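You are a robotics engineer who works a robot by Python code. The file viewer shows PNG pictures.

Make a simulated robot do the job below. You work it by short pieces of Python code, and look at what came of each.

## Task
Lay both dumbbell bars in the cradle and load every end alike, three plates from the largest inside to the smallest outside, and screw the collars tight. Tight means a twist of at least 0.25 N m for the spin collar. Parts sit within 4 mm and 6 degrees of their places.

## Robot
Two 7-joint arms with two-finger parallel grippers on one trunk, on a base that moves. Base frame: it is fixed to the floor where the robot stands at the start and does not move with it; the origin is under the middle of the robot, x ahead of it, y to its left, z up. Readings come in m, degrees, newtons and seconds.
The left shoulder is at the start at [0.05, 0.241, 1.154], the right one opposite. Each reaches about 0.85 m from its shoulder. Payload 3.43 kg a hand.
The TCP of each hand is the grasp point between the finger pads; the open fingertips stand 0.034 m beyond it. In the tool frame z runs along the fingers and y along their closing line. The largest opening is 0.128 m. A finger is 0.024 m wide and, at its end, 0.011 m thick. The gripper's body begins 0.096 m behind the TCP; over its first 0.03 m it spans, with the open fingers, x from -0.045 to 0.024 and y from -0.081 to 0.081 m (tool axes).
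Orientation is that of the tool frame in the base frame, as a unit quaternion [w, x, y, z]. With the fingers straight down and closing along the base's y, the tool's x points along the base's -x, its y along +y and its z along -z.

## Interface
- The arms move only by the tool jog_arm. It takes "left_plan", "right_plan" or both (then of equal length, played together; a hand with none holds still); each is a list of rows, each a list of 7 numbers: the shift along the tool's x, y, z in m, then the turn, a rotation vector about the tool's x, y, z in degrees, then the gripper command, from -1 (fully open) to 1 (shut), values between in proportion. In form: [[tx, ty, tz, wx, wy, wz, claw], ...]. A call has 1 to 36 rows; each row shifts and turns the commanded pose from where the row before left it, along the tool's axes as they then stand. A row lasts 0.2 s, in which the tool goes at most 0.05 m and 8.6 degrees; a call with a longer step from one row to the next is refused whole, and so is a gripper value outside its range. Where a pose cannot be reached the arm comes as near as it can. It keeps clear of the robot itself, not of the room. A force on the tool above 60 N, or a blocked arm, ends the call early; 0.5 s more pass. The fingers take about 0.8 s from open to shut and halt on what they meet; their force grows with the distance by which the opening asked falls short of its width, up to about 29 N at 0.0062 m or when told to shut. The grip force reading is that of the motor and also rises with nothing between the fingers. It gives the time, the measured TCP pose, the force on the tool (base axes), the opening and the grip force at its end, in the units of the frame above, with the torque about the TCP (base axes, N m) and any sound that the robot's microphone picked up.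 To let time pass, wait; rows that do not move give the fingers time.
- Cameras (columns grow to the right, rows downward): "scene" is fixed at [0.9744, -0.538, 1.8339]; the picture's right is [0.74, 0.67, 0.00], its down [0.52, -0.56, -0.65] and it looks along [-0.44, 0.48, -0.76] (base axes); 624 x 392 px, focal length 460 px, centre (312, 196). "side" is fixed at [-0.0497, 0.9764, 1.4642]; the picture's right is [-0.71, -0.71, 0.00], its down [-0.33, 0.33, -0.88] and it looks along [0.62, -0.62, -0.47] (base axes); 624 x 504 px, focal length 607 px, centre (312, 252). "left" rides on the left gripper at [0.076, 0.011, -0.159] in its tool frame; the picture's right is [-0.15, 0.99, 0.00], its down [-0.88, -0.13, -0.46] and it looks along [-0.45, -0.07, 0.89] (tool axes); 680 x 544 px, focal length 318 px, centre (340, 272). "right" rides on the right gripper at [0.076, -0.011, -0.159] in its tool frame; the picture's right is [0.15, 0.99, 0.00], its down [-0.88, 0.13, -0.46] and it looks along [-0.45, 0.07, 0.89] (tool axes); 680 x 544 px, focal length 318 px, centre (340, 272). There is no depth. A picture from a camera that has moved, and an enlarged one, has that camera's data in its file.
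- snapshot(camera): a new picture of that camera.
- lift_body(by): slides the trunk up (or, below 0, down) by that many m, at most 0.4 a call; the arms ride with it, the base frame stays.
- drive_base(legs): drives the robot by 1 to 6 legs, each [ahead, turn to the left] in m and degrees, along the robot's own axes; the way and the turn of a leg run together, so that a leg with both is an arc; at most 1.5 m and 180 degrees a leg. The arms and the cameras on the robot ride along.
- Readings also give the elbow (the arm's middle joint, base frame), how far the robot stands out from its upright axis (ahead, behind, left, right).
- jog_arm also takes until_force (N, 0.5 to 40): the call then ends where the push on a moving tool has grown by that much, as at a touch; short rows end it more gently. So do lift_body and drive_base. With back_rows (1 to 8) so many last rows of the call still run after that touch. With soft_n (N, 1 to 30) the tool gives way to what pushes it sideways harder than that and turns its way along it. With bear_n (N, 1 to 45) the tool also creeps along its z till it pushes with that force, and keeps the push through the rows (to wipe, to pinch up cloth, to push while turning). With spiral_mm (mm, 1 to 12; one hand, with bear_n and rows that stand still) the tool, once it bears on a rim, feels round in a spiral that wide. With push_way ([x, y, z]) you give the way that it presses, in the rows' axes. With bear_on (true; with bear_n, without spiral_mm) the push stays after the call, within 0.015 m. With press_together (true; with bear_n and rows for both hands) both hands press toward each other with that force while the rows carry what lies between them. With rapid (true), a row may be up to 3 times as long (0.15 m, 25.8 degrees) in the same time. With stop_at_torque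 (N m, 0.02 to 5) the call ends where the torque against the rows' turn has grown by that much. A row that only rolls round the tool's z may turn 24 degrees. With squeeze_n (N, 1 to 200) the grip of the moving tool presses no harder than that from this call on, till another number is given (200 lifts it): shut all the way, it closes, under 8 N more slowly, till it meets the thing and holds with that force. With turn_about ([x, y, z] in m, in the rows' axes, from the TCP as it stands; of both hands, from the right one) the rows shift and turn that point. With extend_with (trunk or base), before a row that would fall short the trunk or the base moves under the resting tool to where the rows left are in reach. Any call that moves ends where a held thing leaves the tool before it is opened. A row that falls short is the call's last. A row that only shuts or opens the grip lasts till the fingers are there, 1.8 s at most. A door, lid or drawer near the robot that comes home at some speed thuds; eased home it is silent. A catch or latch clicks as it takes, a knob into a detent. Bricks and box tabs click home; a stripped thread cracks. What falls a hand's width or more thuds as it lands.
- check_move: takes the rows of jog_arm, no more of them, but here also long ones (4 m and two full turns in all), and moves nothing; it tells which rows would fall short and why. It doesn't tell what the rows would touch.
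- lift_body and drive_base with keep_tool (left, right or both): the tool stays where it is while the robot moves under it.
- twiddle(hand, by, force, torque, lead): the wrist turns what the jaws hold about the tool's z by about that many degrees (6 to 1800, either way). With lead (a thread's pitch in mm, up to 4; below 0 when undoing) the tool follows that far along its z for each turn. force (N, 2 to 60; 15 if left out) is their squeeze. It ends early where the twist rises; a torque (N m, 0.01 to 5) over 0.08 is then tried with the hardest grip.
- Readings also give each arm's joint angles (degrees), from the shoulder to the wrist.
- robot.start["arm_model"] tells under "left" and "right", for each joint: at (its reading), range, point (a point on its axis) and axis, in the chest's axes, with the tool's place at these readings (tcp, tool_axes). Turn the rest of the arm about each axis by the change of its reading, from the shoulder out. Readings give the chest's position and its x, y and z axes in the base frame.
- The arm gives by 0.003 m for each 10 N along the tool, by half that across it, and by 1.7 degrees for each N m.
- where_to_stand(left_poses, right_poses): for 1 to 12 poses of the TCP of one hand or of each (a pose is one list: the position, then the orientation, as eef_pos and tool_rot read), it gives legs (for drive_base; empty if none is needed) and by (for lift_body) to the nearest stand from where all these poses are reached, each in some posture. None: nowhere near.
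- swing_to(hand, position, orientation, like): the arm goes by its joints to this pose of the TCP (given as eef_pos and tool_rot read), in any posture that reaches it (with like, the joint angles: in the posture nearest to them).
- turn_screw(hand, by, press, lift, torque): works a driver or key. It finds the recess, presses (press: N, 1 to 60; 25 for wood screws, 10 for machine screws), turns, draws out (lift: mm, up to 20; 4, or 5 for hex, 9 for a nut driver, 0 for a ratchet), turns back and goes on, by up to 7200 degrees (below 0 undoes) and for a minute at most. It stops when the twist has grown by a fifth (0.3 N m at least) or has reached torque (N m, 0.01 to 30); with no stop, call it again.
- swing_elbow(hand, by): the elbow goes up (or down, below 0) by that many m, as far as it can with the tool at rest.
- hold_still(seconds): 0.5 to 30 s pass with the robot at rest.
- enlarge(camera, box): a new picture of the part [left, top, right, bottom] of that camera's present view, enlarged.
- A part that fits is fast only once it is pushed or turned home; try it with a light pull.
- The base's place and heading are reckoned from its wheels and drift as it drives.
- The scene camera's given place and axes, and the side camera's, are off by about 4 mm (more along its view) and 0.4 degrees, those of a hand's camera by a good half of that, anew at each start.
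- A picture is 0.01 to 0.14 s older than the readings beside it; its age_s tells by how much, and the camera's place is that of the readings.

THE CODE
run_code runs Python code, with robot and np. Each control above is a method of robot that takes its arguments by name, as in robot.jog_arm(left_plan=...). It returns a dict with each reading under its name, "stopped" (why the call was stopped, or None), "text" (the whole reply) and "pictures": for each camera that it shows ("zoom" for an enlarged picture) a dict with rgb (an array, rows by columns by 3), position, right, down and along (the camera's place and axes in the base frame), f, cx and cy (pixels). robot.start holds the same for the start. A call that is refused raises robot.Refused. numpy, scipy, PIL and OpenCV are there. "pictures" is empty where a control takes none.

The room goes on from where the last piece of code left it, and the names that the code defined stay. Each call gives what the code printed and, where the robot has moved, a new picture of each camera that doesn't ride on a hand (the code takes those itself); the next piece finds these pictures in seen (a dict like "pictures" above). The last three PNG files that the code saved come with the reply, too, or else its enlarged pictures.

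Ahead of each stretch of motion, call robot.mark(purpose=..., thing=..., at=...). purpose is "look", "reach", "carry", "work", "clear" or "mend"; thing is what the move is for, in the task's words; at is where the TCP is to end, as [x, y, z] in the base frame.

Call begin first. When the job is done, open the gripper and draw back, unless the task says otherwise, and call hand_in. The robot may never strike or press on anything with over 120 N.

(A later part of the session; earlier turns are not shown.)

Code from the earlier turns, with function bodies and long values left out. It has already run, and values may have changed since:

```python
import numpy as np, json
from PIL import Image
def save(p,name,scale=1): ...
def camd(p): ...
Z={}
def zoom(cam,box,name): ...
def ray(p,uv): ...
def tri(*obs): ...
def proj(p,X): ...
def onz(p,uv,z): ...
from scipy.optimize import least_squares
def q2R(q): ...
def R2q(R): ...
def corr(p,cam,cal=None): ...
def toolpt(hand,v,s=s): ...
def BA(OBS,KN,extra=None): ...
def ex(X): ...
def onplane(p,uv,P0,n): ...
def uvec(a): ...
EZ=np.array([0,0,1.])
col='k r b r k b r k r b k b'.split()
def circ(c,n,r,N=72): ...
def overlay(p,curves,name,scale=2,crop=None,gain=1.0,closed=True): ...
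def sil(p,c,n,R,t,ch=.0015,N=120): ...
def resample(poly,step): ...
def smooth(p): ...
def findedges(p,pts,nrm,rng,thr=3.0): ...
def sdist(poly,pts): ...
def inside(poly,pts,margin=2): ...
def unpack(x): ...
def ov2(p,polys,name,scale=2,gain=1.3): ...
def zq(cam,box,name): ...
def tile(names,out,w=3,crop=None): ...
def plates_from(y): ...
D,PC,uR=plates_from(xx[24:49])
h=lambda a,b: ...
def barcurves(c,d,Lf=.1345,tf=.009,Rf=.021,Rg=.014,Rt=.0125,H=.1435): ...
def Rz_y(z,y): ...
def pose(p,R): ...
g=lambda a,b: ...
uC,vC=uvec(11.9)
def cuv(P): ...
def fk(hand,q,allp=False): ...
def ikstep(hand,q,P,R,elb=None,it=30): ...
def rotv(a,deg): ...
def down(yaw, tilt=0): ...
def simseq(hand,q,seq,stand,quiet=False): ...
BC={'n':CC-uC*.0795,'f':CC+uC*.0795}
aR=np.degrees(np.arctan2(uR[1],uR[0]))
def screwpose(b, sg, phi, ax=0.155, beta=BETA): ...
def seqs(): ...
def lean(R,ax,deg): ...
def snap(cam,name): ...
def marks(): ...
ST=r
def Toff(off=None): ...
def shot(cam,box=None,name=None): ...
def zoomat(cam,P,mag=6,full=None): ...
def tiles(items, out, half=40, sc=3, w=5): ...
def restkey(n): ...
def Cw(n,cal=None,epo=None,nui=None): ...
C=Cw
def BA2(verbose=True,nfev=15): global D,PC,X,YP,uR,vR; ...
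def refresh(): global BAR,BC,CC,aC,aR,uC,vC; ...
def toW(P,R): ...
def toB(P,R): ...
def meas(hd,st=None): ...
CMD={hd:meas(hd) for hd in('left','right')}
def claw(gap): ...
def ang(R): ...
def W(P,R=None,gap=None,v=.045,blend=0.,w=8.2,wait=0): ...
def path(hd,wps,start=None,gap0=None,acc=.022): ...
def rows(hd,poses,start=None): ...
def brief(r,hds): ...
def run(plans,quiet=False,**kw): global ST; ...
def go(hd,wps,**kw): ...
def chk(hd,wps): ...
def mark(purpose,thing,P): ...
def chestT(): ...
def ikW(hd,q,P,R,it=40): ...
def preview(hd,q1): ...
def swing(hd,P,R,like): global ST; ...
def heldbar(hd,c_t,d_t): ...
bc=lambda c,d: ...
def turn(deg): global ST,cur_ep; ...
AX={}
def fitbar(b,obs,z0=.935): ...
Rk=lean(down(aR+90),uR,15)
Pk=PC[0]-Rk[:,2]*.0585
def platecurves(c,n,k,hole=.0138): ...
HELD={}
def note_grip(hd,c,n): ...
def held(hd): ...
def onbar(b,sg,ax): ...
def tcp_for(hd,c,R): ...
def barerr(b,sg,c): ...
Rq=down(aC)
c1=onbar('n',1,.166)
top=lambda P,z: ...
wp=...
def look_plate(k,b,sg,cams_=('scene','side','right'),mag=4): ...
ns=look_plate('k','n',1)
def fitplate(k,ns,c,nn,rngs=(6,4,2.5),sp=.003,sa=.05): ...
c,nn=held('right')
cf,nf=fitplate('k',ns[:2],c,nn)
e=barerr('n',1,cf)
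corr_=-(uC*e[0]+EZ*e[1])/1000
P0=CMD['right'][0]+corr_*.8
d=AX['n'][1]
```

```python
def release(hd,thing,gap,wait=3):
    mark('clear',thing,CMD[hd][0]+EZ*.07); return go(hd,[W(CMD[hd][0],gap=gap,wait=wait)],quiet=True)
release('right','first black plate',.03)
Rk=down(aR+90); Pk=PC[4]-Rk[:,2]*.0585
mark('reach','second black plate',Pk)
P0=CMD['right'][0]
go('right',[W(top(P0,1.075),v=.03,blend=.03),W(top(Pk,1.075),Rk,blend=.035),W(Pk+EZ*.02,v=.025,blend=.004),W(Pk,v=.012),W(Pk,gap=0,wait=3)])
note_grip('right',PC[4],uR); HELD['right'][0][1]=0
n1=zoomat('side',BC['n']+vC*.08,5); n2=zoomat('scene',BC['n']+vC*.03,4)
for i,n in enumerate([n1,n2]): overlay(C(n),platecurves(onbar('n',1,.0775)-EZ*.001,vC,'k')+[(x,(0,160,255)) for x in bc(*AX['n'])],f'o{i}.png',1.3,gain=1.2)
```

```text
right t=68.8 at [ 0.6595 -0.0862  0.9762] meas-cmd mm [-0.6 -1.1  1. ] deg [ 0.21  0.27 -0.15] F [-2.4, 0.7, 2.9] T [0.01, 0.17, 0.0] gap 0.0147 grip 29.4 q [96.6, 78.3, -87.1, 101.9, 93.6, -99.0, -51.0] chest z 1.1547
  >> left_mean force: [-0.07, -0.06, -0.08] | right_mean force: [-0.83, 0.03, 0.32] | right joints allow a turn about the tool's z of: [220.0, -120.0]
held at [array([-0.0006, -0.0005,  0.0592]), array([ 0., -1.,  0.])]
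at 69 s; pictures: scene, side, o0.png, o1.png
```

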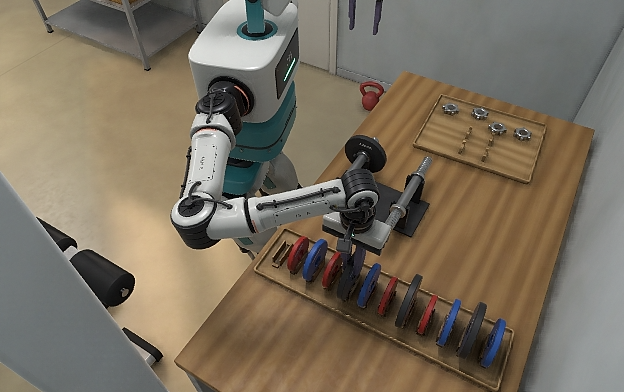

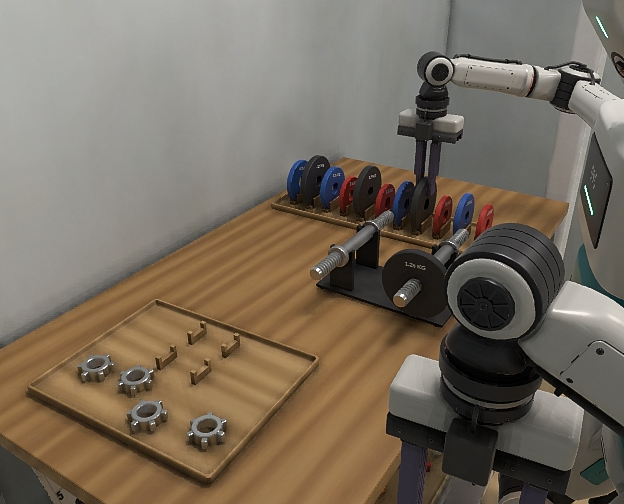

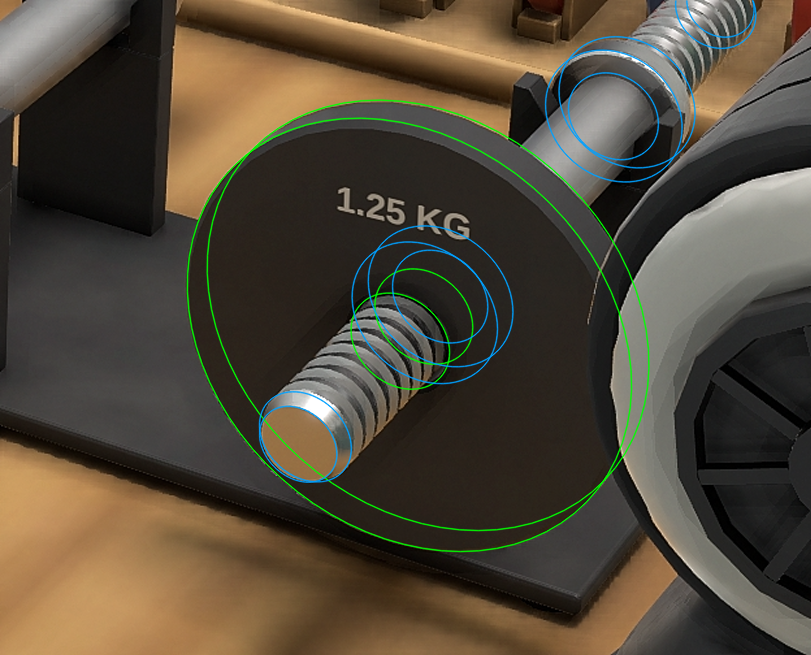

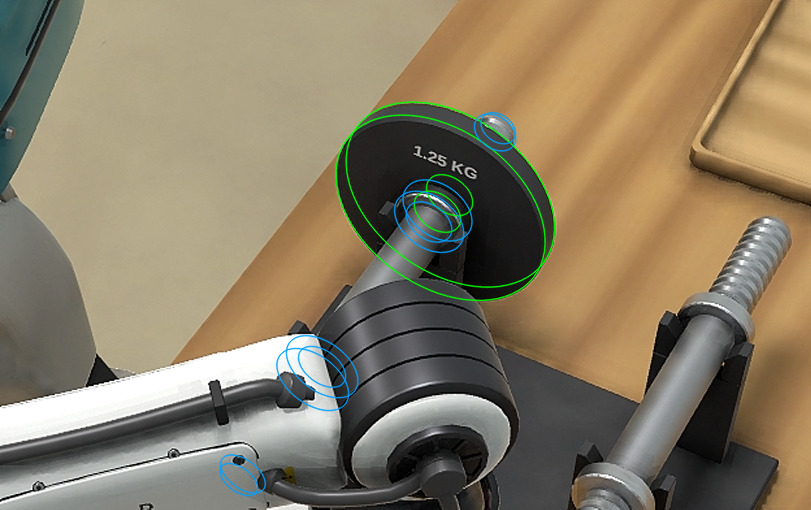

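```python
def carry(k,b,sg,Rq,thing,home,zc,pre=.164,far=.176,blend1=.05):
    hd='right'; P0,R0=CMD[hd]; c0=P0+R0@HELD[hd][0]
    mark('carry',thing,tcp_for(hd,onbar(b,sg,home),Rq))
    wp=[W(tcp_for(hd,top(c0,zc),R0),v=.03,blend=blend1),W(tcp_for(hd,top(onbar(b,sg,far),zc),Rq),Rq,blend=.04),W(tcp_for(hd,onbar(b,sg,pre),Rq),v=.03,wait=1)]
    p=path(hd,wp); t=robot.check_move(right_plan=rows(hd,p))['text']; print(len(p),t)
    if 'every row is in reach' in t: run({hd:p})
def insert(k,b,sg,home,ns,uf=5,use_fit=True):
    c,nn=held('right'); e=barerr(b,sg,c)
    if use_fit: cf,nf=fitplate(k,ns,c,nn); e=barerr(b,sg,cf); print('fit du,dz,ax',e); P,R=meas('right'); HELD['right'][0]=R.T@(cf-P)
    d=AX[b][1]*sg; P0=CMD['right'][0]-(np.cross(AX[b][1],EZ)*e[0]+EZ*e[1])/1000*.8
    go('right',[W(P0-d*.005,v=.005,blend=.003),W(P0-d*(e[2]/1000-home),v=.005)],until_force=uf)
    print('now',barerr(b,sg,held('right')[0]))
Rq=lean(down(aC),vC,-12)
carry('k','f',1,Rq,'second black plate',.0785,1.052)
ns=look_plate('k','f',1,('scene','side'))
c,nn=held('right'); cf,nf=fitplate('k',ns,c,nn); print(barerr('f',1,cf))
```

```text
22 every row is in reach
right t=74.4 at [0.5759 0.3458 0.993 ] meas-cmd mm [ 0.5 -1.4  1.1] deg [-0.27 -0.02 -0.01] F [0.2, -0.4, -11.8] T [-0.01, 0.13, 0.0] gap 0.0147 grip 29.3 q [104.0, 8.6, -97.8, 75.1, 92.9, -86.7, 82.3] chest z 1.1563
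  >> right joints allow a turn about the tool's z of: [90.0, -250.0]
model: du,dz,axial mm [  0.1   1.1 162.3]
fit shift mm [ 1.4 -0.3 -0.7] tilt deg [ 0.1 -0.1] n [80, 127] med 0.17
[  1.4   0.4 161.7]
at 74 s; pictures: scene, side, o0.png
```

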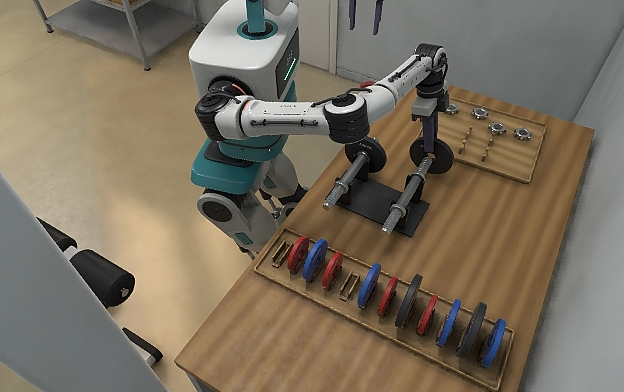

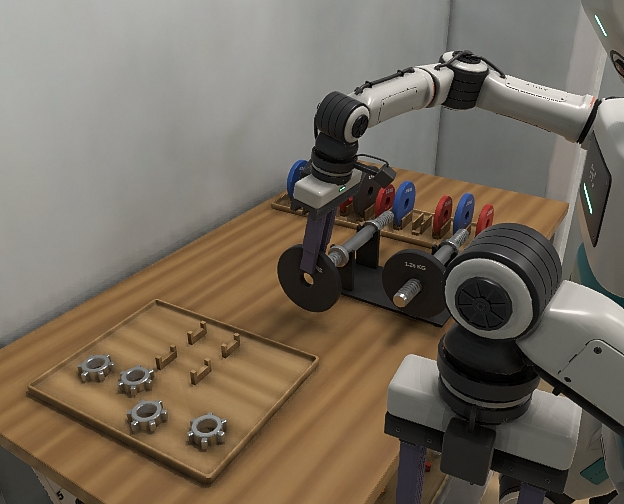

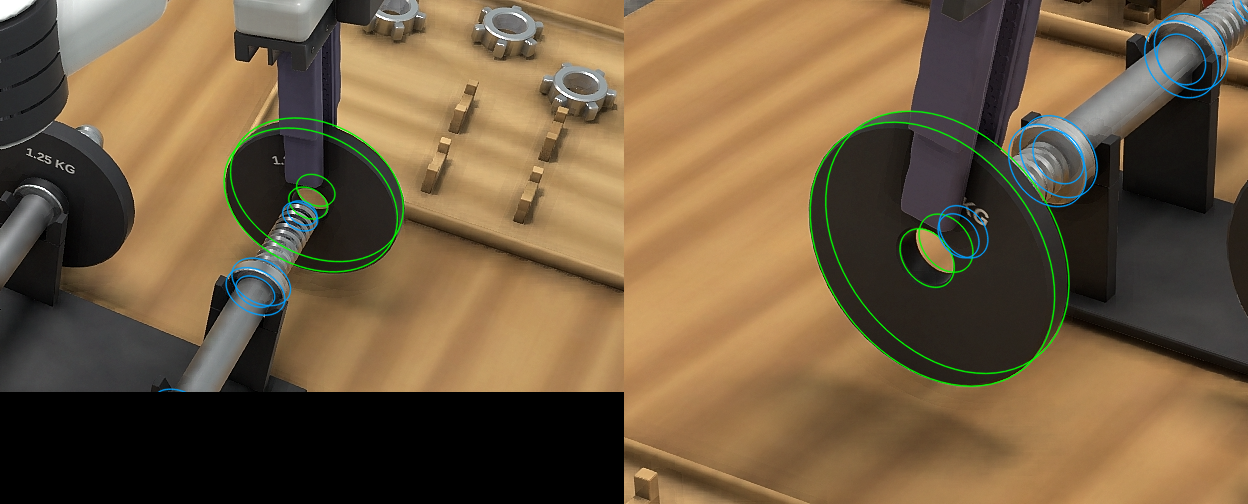

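```python
insert('k','f',1,.0785,ns)
```

```text
fit shift mm [ 1.4 -0.3 -0.7] tilt deg [ 0.1 -0.1] n [80, 127] med 0.17
fit du,dz,ax [  1.4   0.4 161.7]
right t=78.3 at [0.5918 0.265  0.9922] meas-cmd mm [-0.  -0.6  0.7] deg [-0.27 -0.02 -0.01] F [-0.3, -0.2, -10.8] T [-0.02, 0.14, -0.01] gap 0.0147 grip 29.1 q [106.0, 24.1, -98.8, 91.8, 92.6, -86.2, 83.4] chest z 1.1545
  >> right joints allow a turn about the tool's z of: [90.0, -250.0]
now [-0.  -0.4 79.4]
at 78 s; pictures: scene, side
```

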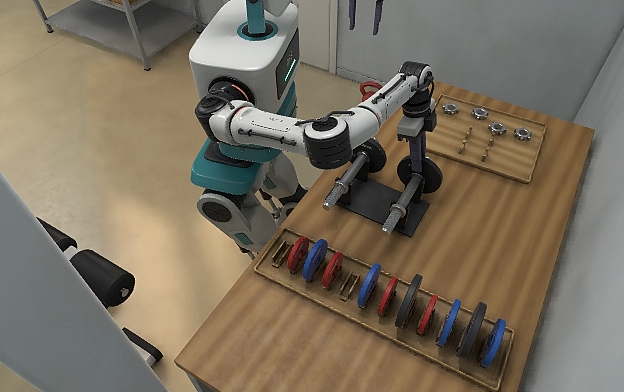

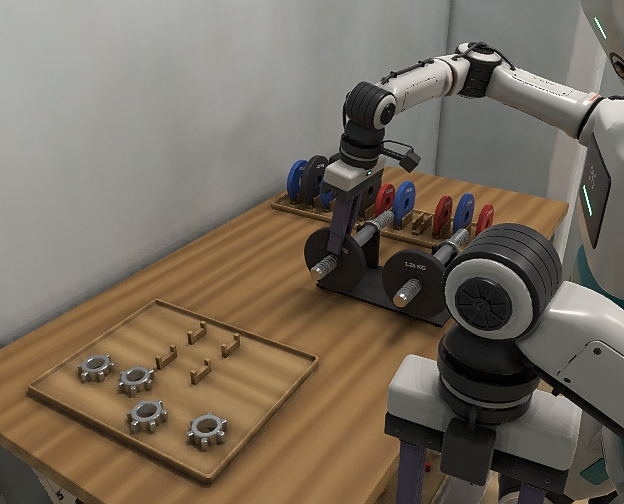

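```python
release('right','second black plate',.03)
Rk=down(aR+90); Pk=PC[7]-Rk[:,2]*.0585
mark('reach','third black plate',Pk)
P0,R0=CMD['right']
r=go('right',[W(P0-R0[:,2]*.085,v=.03,blend=.03),W(top(Pk,1.075),Rk,blend=.035),W(Pk+EZ*.02,v=.025,blend=.004),W(Pk,v=.012),W(Pk,gap=0,wait=3)])
note_grip('right',PC[7],uR); HELD['right'][0][1]=0
if not r['stopped'] and .012<r['right_finger_gap']<.017:
    carry('k','f',-1,down(aC),'third black plate',.0785,1.04,blend1=.035)
    ns=look_plate('k','f',-1,('scene','side','right'))
    c,nn=held('right'); cf,nf=fitplate('k',ns[:2],c,nn); print(barerr('f',-1,cf))
```

```text
right t=85.6 at [ 0.7969 -0.0517  0.9746] meas-cmd mm [ 0.   0.6 -0.6] deg [-0.11  0.23  0.1 ] F [-0.6, -0.2, 0.5] T [-0.02, 0.01, -0.05] gap 0.015 grip 28.9 q [98.4, 53.8, -93.9, 58.8, 92.8, -95.3, -70.3] chest z 1.156
  >> left_mean force: [0.02, 0.12, 0.04] | right_mean force: [-0.74, -0.16, -0.15] | right joints allow a turn about the tool's z of: [240.0, -100.0]
held at [array([0.0004, 0.0001, 0.0581]), array([ 0., -1.,  0.])]
21 every row is in reach
right t=90.1 at [0.6567 0.0279 0.99  ] meas-cmd mm [-0.7 -1.4 -2.2] deg [0.33 0.15 0.08] F [-0.2, 0.4, -11.6] T [-0.03, -0.01, 0.0] gap 0.015 grip 29.2 q [105.3, 61.1, -97.5, 99.0, 98.3, -94.4, 54.1] chest z 1.1587
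  >> right joints allow a turn about the tool's z of: [120.0, -220.0]
model: du,dz,axial mm [ -1.1  -2.2 164.8]
fit shift mm [ 2.2  0.9 -0.6] tilt deg [0.1 0.2] n [87, 100] med 0.16
[  1.2  -2.8 164.5]
at 90 s; pictures: scene, side, o0.png
```

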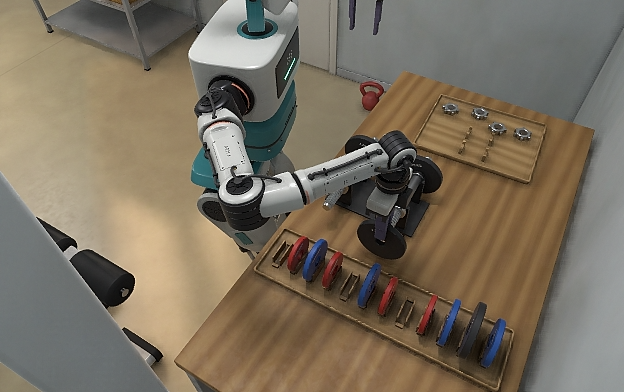

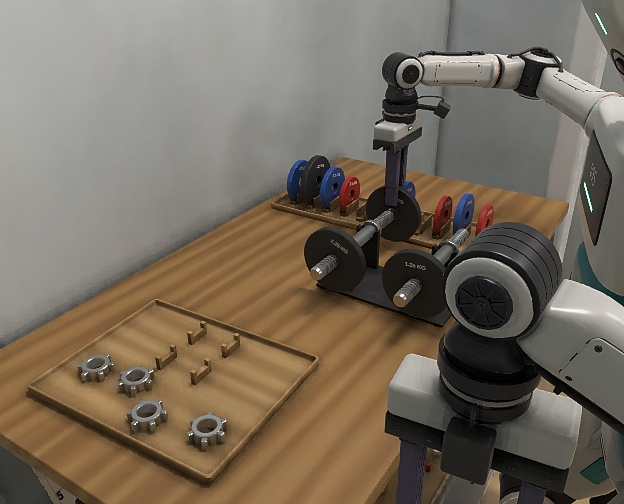

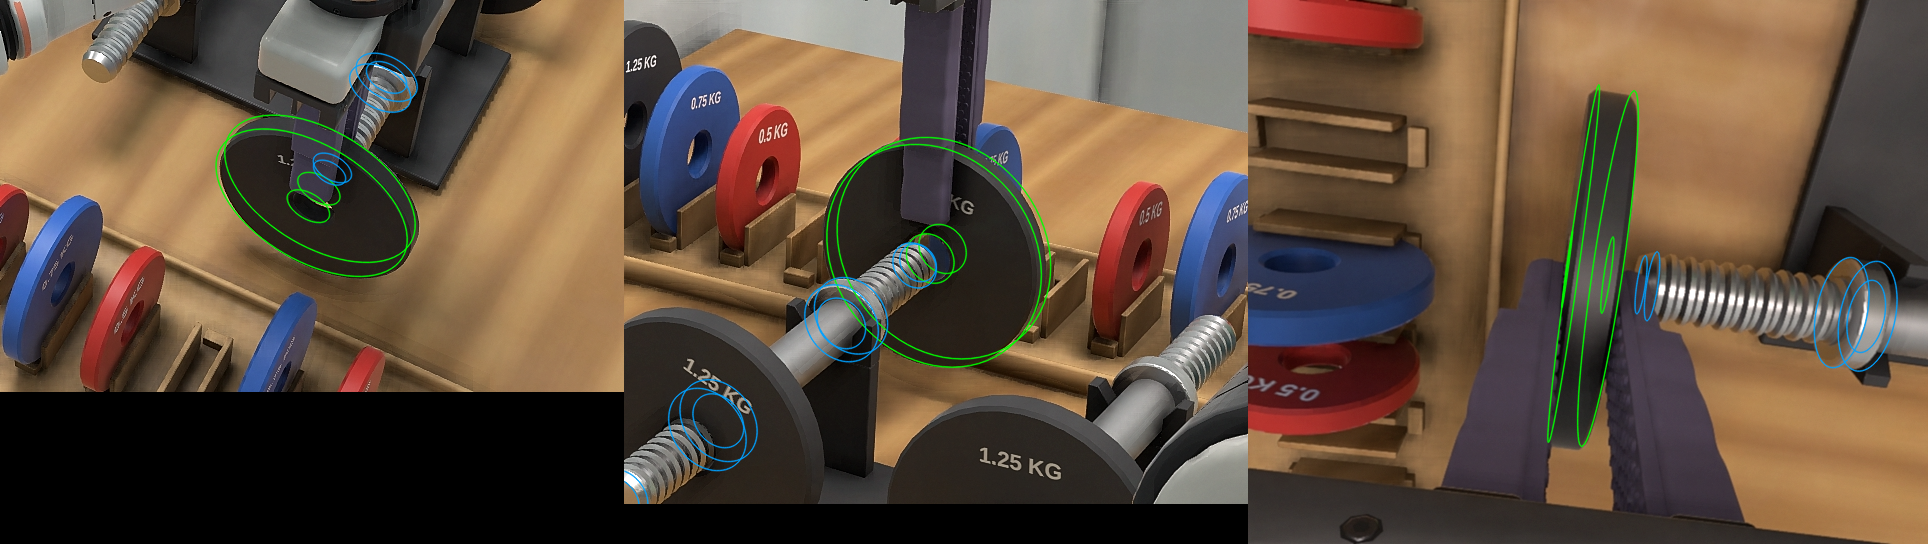

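```python
def insert(k,b,sg,home,ns,uf=5,use_fit=True,hd='right'):
    c,nn=held(hd); P,R=meas(hd); Pc,Rc=CMD[hd]
    if use_fit: c,nf=fitplate(k,ns,c,nn); HELD[hd][0]=R.T@(c-P)
    e=barerr(b,sg,c); print('du,dz,ax',e)
    lag=c-(Pc+Rc@HELD[hd][0]); d=AX[b][1]*sg; lag-=d*(lag@d)
    go(hd,[W(tcp_for(hd,onbar(b,sg,e[2]/1000-.005),Rc)-.5*lag,v=.004,blend=.003),W(tcp_for(hd,onbar(b,sg,home),Rc)-.25*lag,v=.005)],until_force=uf)
    print('now',barerr(b,sg,held(hd)[0]))
insert('k','f',-1,.0782,ns[:2])
```

```text
fit shift mm [ 2.2  0.9 -0.6] tilt deg [0.1 0.2] n [87, 100] med 0.16
du,dz,ax [  1.2  -2.8 164.5]
right t=94.8 at [0.6382 0.1107 0.9937] meas-cmd mm [ 0.8 -1.6  0.4] deg [0.33 0.15 0.08] F [0.5, 1.5, -11.6] T [-0.03, -0.02, -0.03] gap 0.015 grip 29.3 q [104.8, 48.2, -97.0, 95.6, 100.3, -92.8, 63.4] chest z 1.1573
  >> right joints allow a turn about the tool's z of: [110.0, -230.0]
now [ 0.6  0.9 79.6]
at 95 s; pictures: scene, side
```

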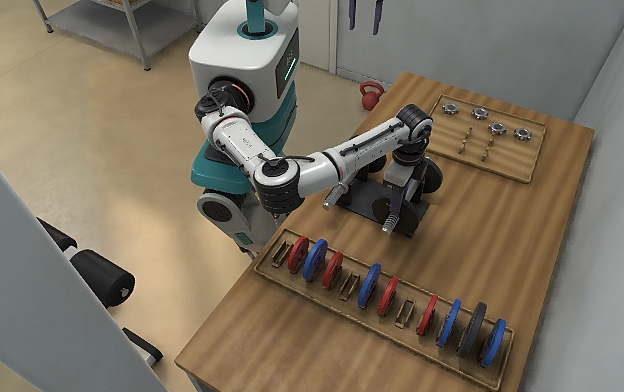

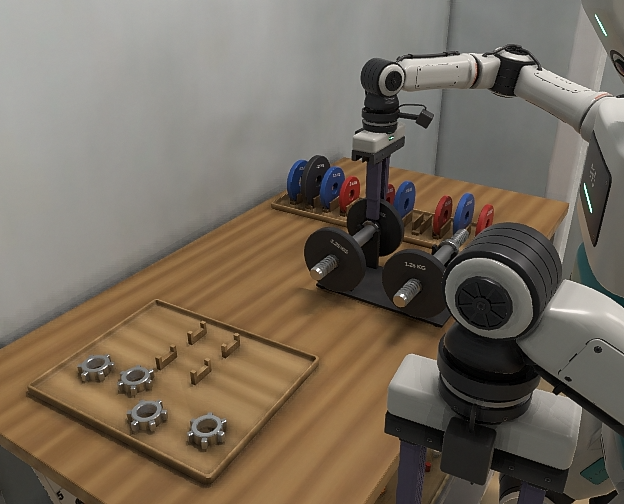

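```python
release('right','third black plate',.03)
Rk=down(aR,35); Pk=PC[10]-Rk[:,2]*.016
mark('reach','fourth black plate',Pk)
P0,R0=CMD['right']
wp=[W(top(P0,1.065),v=.03,blend=.03),W(Pk-Rk[:,2]*.125+EZ*.02,Rk,gap=.128,blend=.03),W(Pk-Rk[:,2]*.045,v=.025,wait=1)]
chk('right',wp); go('right',wp)
def fingers(hd,gap=None):
    P,R=meas(hd); g_=(gap or ST[hd+'_finger_gap'])/2
    return [(np.array([P+R@np.array([x,y,z]) for x,z in[(-.012,-.03),(-.012,.034),(.012,.034),(.012,-.03)]]),(255,255,0)) for y in(-g_,g_)]
n=zoomat('right',PC[10],2); n1=zoomat('scene',PC[10]+EZ*.04,3.5)
overlay(C(n),platecurves(PC[10],uR,'k')+fingers('right'),'o0.png',2,gain=1.2); overlay(C(n1),platecurves(PC[10],uR,'k')+fingers('right'),'o1.png',1.6,gain=1.2)
```

```text
14 rows; every row is in reach
right t=99.6 at [ 0.9013 -0.0266  0.9673] meas-cmd mm [1.5 1.1 0.6] deg [ 0.07 -0.04  0.17] F [-0.4, 0.7, -0.4] T [-0.03, 0.0, -0.03] gap 0.1281 grip 0.0 q [97.4, 60.4, -100.5, 71.3, 77.7, -56.1, 30.8] chest z 1.1531
  >> right joints allow a turn about the tool's z of: [140.0, -200.0]
at 100 s; pictures: scene, side, o0.png, o1.png
```

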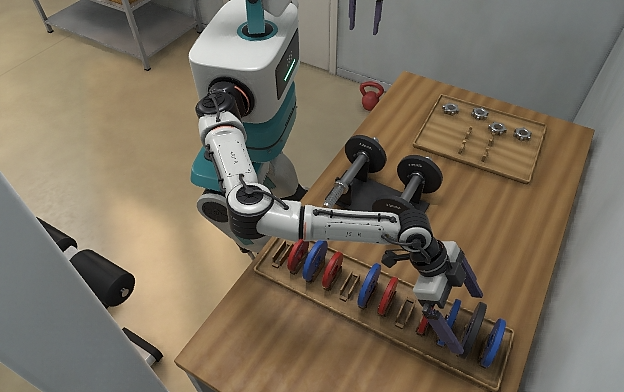

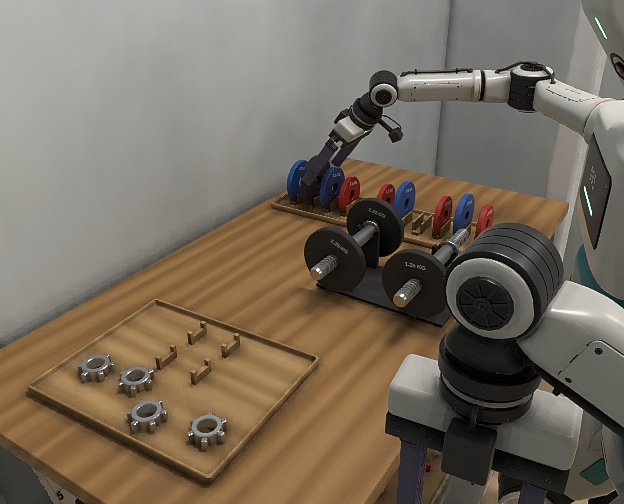

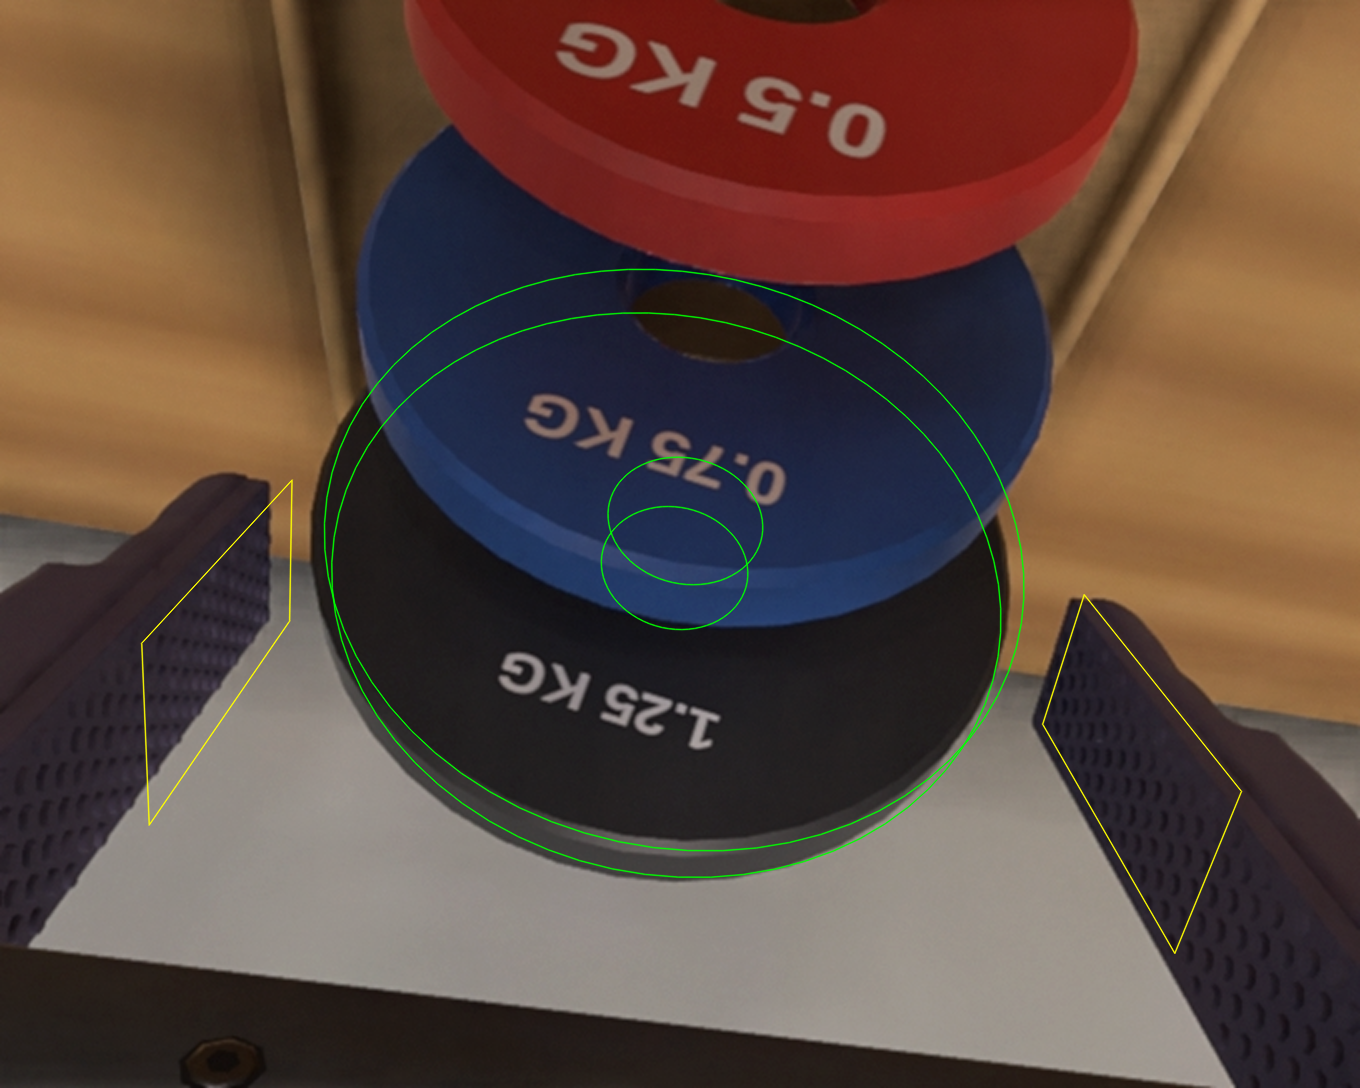

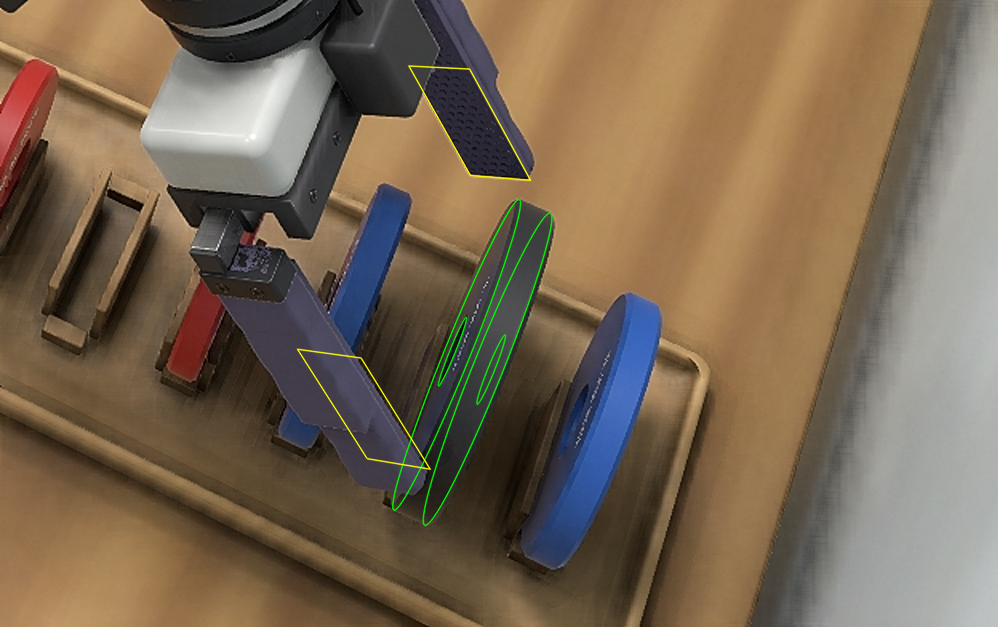

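```python
r=go('right',[W(Pk,v=.005)],until_force=5)
if not r['stopped']:
    r=go('right',[W(Pk,gap=0,wait=2)])
    note_grip('right',PC[10],uR); HELD['right'][0][1]=0
```

```text
right t=101.9 at [ 0.9248 -0.023   0.9311] meas-cmd mm [-0.1 -1.4  1.3] deg [ 0.22 -0.02  0.1 ] F [0.5, -0.3, 0.1] T [-0.02, 0.02, -0.01] gap 0.1281 grip 0.1 q [91.9, 55.4, -99.7, 62.0, 79.5, -51.0, 27.3] chest z 1.153
  >> right joints allow a turn about the tool's z of: [140.0, -200.0]
right t=102.9 at [ 0.9247 -0.0231  0.9312] meas-cmd mm [-0.2 -1.5  1.4] deg [ 0.1  -0.25  0.17] F [-0.2, 0.4, -1.1] T [-0.03, -0.01, -0.03] gap 0.1222 grip 28.5 q [91.9, 55.5, -99.7, 62.1, 79.5, -51.0, 27.3] chest z 1.153
  >> left_mean force: [0.2, -0.4, 0.23] | right_mean force: [-0.03, -0.04, 0.09] | right joints allow a turn about the tool's z of: [140.0, -200.0]
held at [array([0.0002, 0.0009, 0.017 ]), array([-0.8192,  0.    ,  0.5736])]
at 103 s; pictures: scene, side
```

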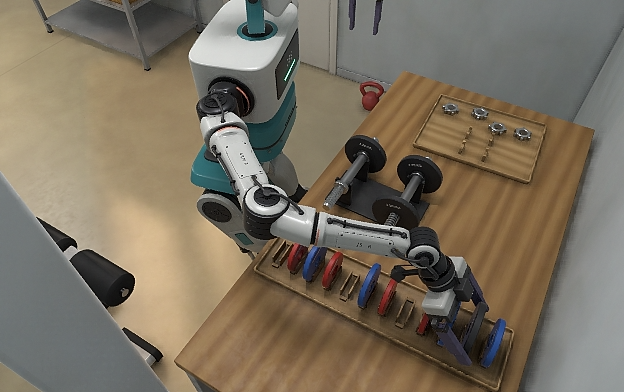

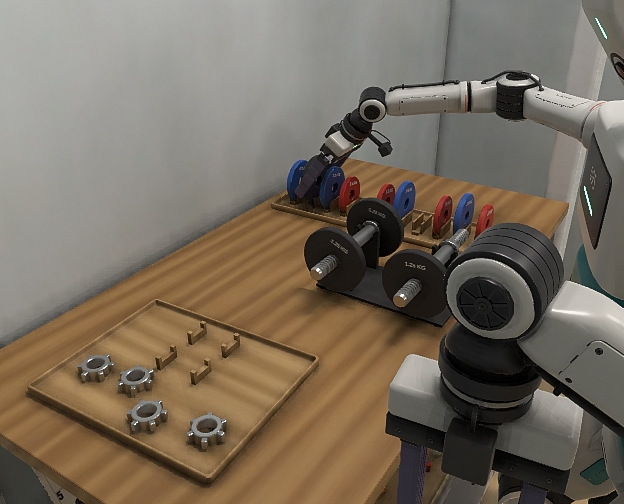

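```python
carry('k','n',-1,down(aC+90,35),'fourth black plate',.0785,1.042,blend1=.025)
ns=look_plate('k','n',-1,('scene','side','right'))
c,nn=held('right'); cf,nf=fitplate('k',ns[:2],c,nn); print(barerr('n',-1,cf),nf)
```

```text
21 every row is in reach
right t=107.9 at [ 0.5011 -0.0149  0.9494] meas-cmd mm [ 0.1 -0.5  0.9] deg [-0.28  0.13 -0.03] F [0.6, -0.2, -12.6] T [-0.13, 0.0, -0.03] gap 0.1222 grip 29.2 q [101.4, 105.5, -102.5, 131.9, 113.5, -67.9, -51.9] chest z 1.1571
  >> right joints allow a turn about the tool's z of: [220.0, -120.0]
model: du,dz,axial mm [ -0.    0.9 164.6]
fit shift mm [1.  0.1 0.5] tilt deg [ 0.1 -0. ] n [66, 83] med 0.27
[  1.    1.4 164.7] [-0.204   0.979  -0.0048]
at 108 s; pictures: scene, side, o0.png
```

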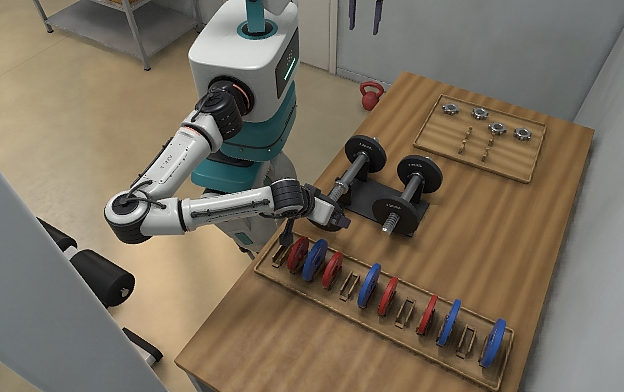

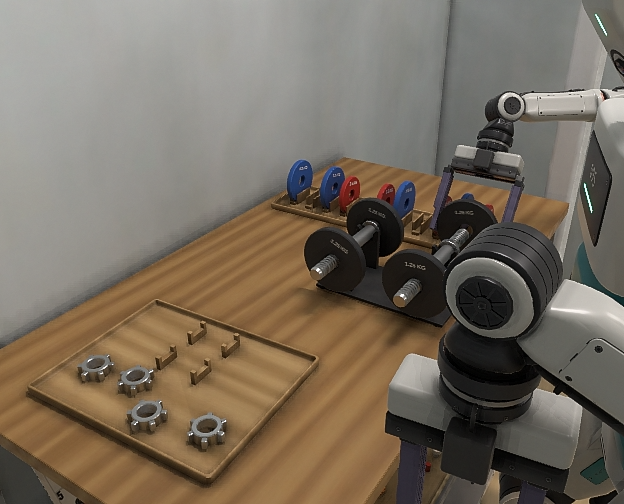

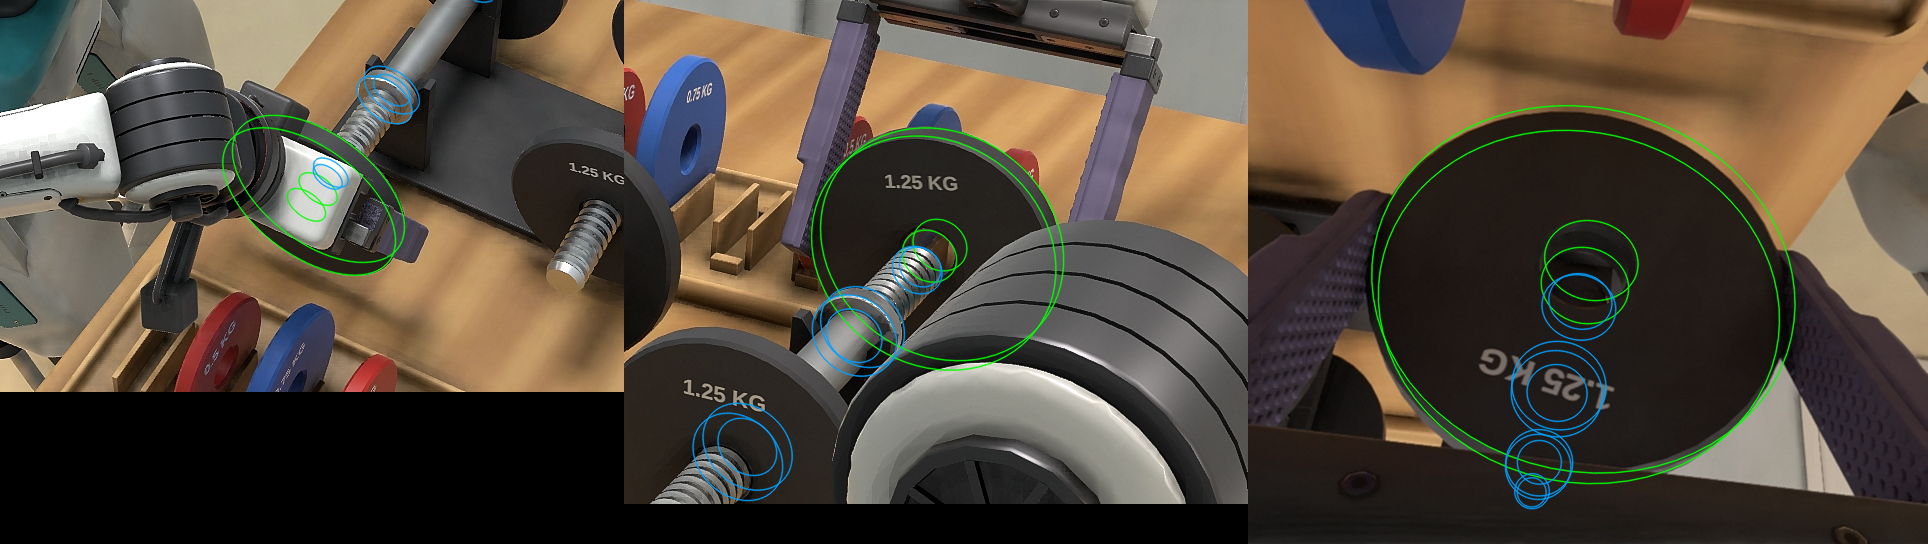

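```python
insert('k','n',-1,.078,ns[:2])
```

```text
fit shift mm [1.  0.1 0.5] tilt deg [ 0.1 -0. ] n [66, 83] med 0.27
du,dz,ax [  1.    1.4 164.7]
right t=111.9 at [0.484  0.0694 0.9478] meas-cmd mm [ 1.7 -0.3  0.1] deg [-0.28  0.13 -0.03] F [-0.4, -0.3, -12.7] T [-0.12, 0.0, 0.0] gap 0.1222 grip 28.9 q [98.2, 90.2, -102.0, 137.0, 105.0, -56.9, -32.2] chest z 1.1571
  >> right joints allow a turn about the tool's z of: [200.0, -140.0]
now [ 1.6 -0.2 78.7]
at 112 s; pictures: scene, side
```

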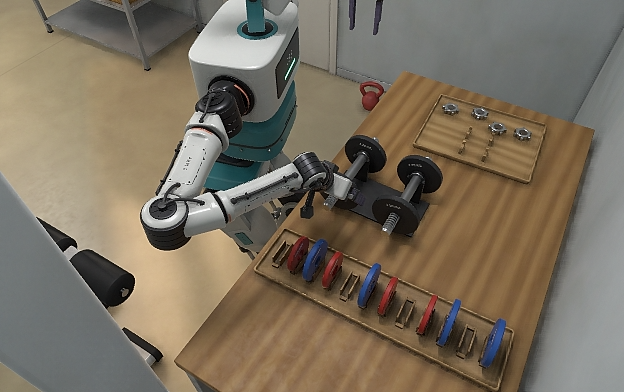

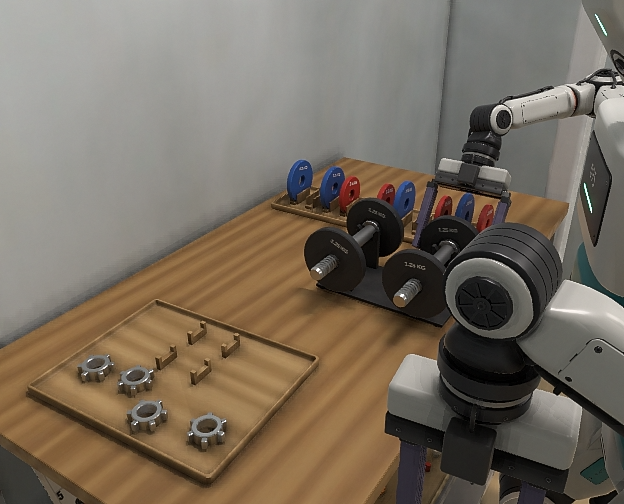

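```python
def rim_pose(i,al):
    k=col[i]; t=D[k][1]; R=down(aR,al)
    if al==0: ct=np.array([.0125-t/2,0,.020])
    else:
        # leading corner of the pad 0.5 mm short of the far face, 2 mm under the middle
        corner=PC[i]+uR*(t/2-.0005)-EZ*.002; ct=R.T@(PC[i]-corner)+np.array([-.012,0,.034])
    return PC[i]-R@ct,R
def fetch(i,al,thing,back=.09,zmin=1.06,gap=None):
    k=col[i]; Pk,Rk=rim_pose(i,al); P0,R0=CMD['right']; gap=gap or 2*D[k][0]+.014
    mark('reach',thing,Pk)
    a=P0-R0[:,2]*back; b=Pk-Rk[:,2]*.105
    a[2]=max(a[2],zmin); b[2]=max(b[2],zmin if zmin>1.05 else 0)
    wp=[W(P0-R0[:,2]*.035,v=.018,blend=.01),W(a,v=.035,blend=.025),W(b,Rk,gap=gap,blend=.035),W(Pk-Rk[:,2]*.022,v=.03,blend=.004),W(Pk,v=.011),W(Pk,gap=0,wait=3)]
    p=path('right',wp); t=robot.check_move(right_plan=rows('right',p[:36]))['text']; print(len(p),t)
    if 'every row is in reach' not in t: return False
    r=run({'right':p}); note_grip('right',PC[i],uR); HELD['right'][0][1]=0
    return (not r['stopped']) and abs(r['right_finger_gap']-(2*D[k][0]-.002))<.003
release('right','fourth black plate',.128,wait=2)
if fetch(2,0,'first blue plate',zmin=1.02):
    carry('b','n',1,down(aC+90),'first blue plate',.0917,1.064,pre=.162,far=.178)
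    ns=look_plate('b','n',1,('scene','side','right'))
    c,nn=held('right'); cf,nf=fitplate('b',ns[:2],c,nn); print(barerr('n',1,cf),nf)
```

```text
24 every row is in reach
right t=119.2 at [ 0.5728 -0.1059  0.9282] meas-cmd mm [-1.8 -0.3  1.2] deg [0.1  0.13 0.12] F [-0.2, 0.1, -0.8] T [-0.01, -0.02, 0.02] gap 0.1029 grip 28.8 q [89.6, 92.5, -87.7, 123.5, 91.2, -91.4, 45.8] chest z 1.1545
  >> left_mean force: [-0.23, -0.1, -0.12] | right_mean force: [-0.48, 0.36, -0.08] | right joints allow a turn about the tool's z of: [120.0, -210.0]
held at [array([ 0.0048, -0.0001,  0.0208]), array([-1.,  0.,  0.])]
22 every row is in reach
right t=124.1 at [0.4287 0.3181 0.957 ] meas-cmd mm [-2.2 -0.5  1.8] deg [ 0.09 -0.07  0.2 ] F [0.3, -0.1, -7.7] T [0.06, -0.01, 0.0] gap 0.1029 grip 28.7 q [97.6, 9.2, -91.5, 95.1, 97.3, -89.0, 12.2] chest z 1.1549
  >> right joints allow a turn about the tool's z of: [160.0, -180.0]
model: du,dz,axial mm [ -2.2   1.8 162. ]
fit shift mm [ 2.5 -2.2 -0.3] tilt deg [ 0.3 -0.1] n [36, 107] med 0.21
[ -0.2   1.4 159.3] [-0.2046  0.9788 -0.0007]
at 124 s; pictures: scene, side, o0.png
```

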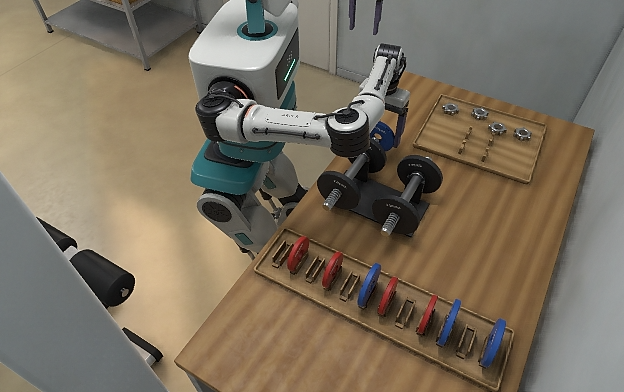

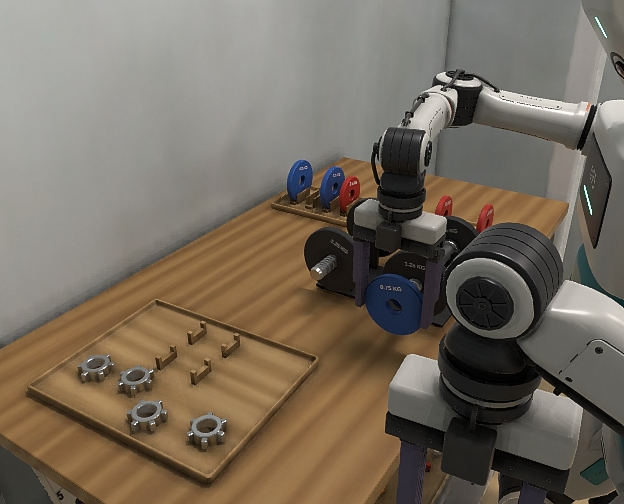

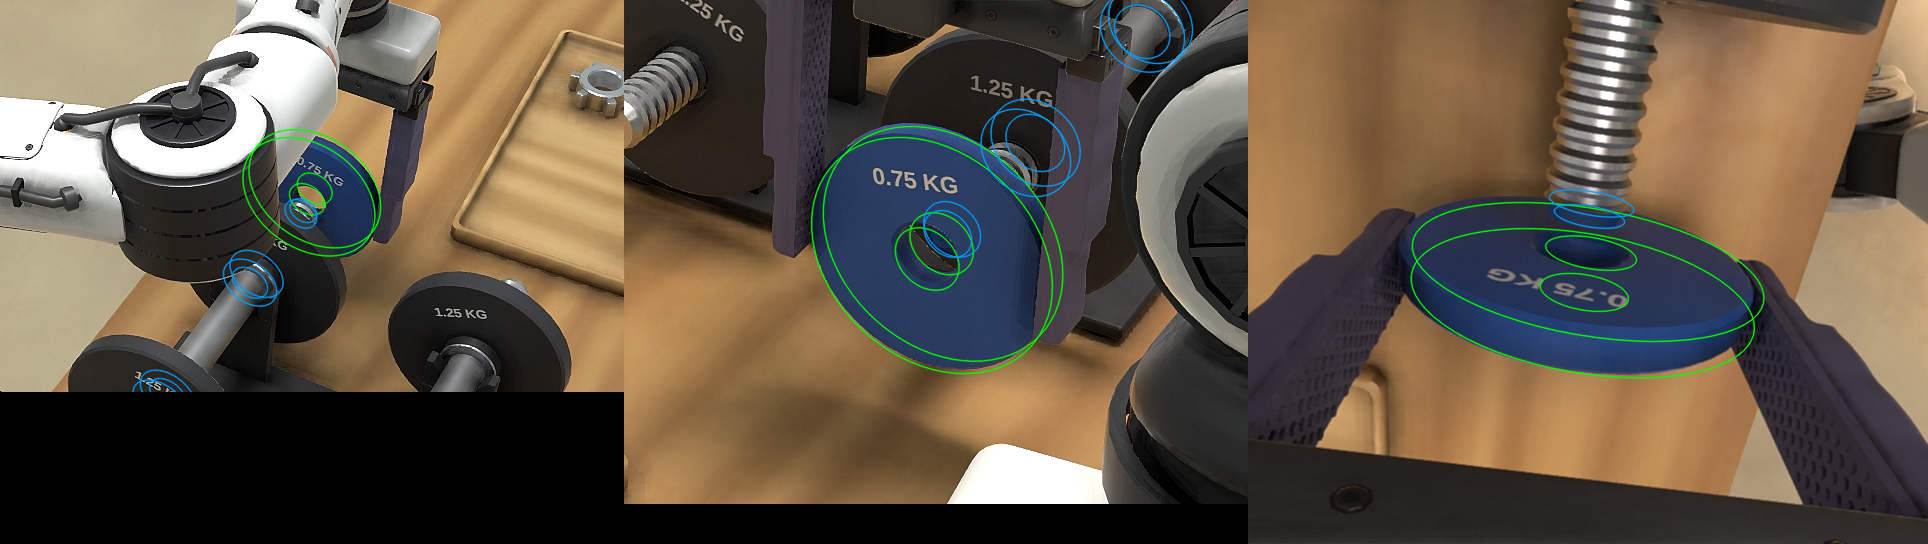

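```python
def insert(k,b,sg,home,ns,uf=8,hd='right'):
    c,nn=held(hd); P,R=meas(hd); Pc,Rc=CMD[hd]
    c,nf=fitplate(k,ns,c,nn); HELD[hd][0]=R.T@(c-P)
    e=barerr(b,sg,c)/1000; print('du,dz,ax',e*1000)
    d=AX[b][1]*sg; lz=(P-Pc)[2]
    P1=Pc-np.cross(AX[b][1],EZ)*e[0]*.85-EZ*(e[1]-.4*lz)
    r=go(hd,[W(P1-d*.005,v=.004,blend=.003),W(P1-d*(e[2]-home)+EZ*.3*lz,v=.005)],until_force=uf)
    print('now',barerr(b,sg,held(hd)[0])); return r
insert('b','n',1,.0915,ns[:2])
```

```text
fit shift mm [ 2.5 -2.2 -0.3] tilt deg [ 0.3 -0.1] n [36, 107] med 0.21
du,dz,ax [ -0.2   1.4 159.3]
right t=127.5 at [0.4439 0.2508 0.9555] meas-cmd mm [-1.2 -1.5  0.4] deg [0.  0.  0.2] F [-0.5, 0.1, -8.1] T [0.05, 0.01, 0.03] gap 0.1029 grip 29.1 q [98.5, 21.6, -91.8, 108.5, 97.8, -88.7, 13.1] chest z 1.1525
  >> right joints allow a turn about the tool's z of: [160.0, -180.0]
now [ 0.8 -0.  90.3]
at 128 s; pictures: scene, side
```

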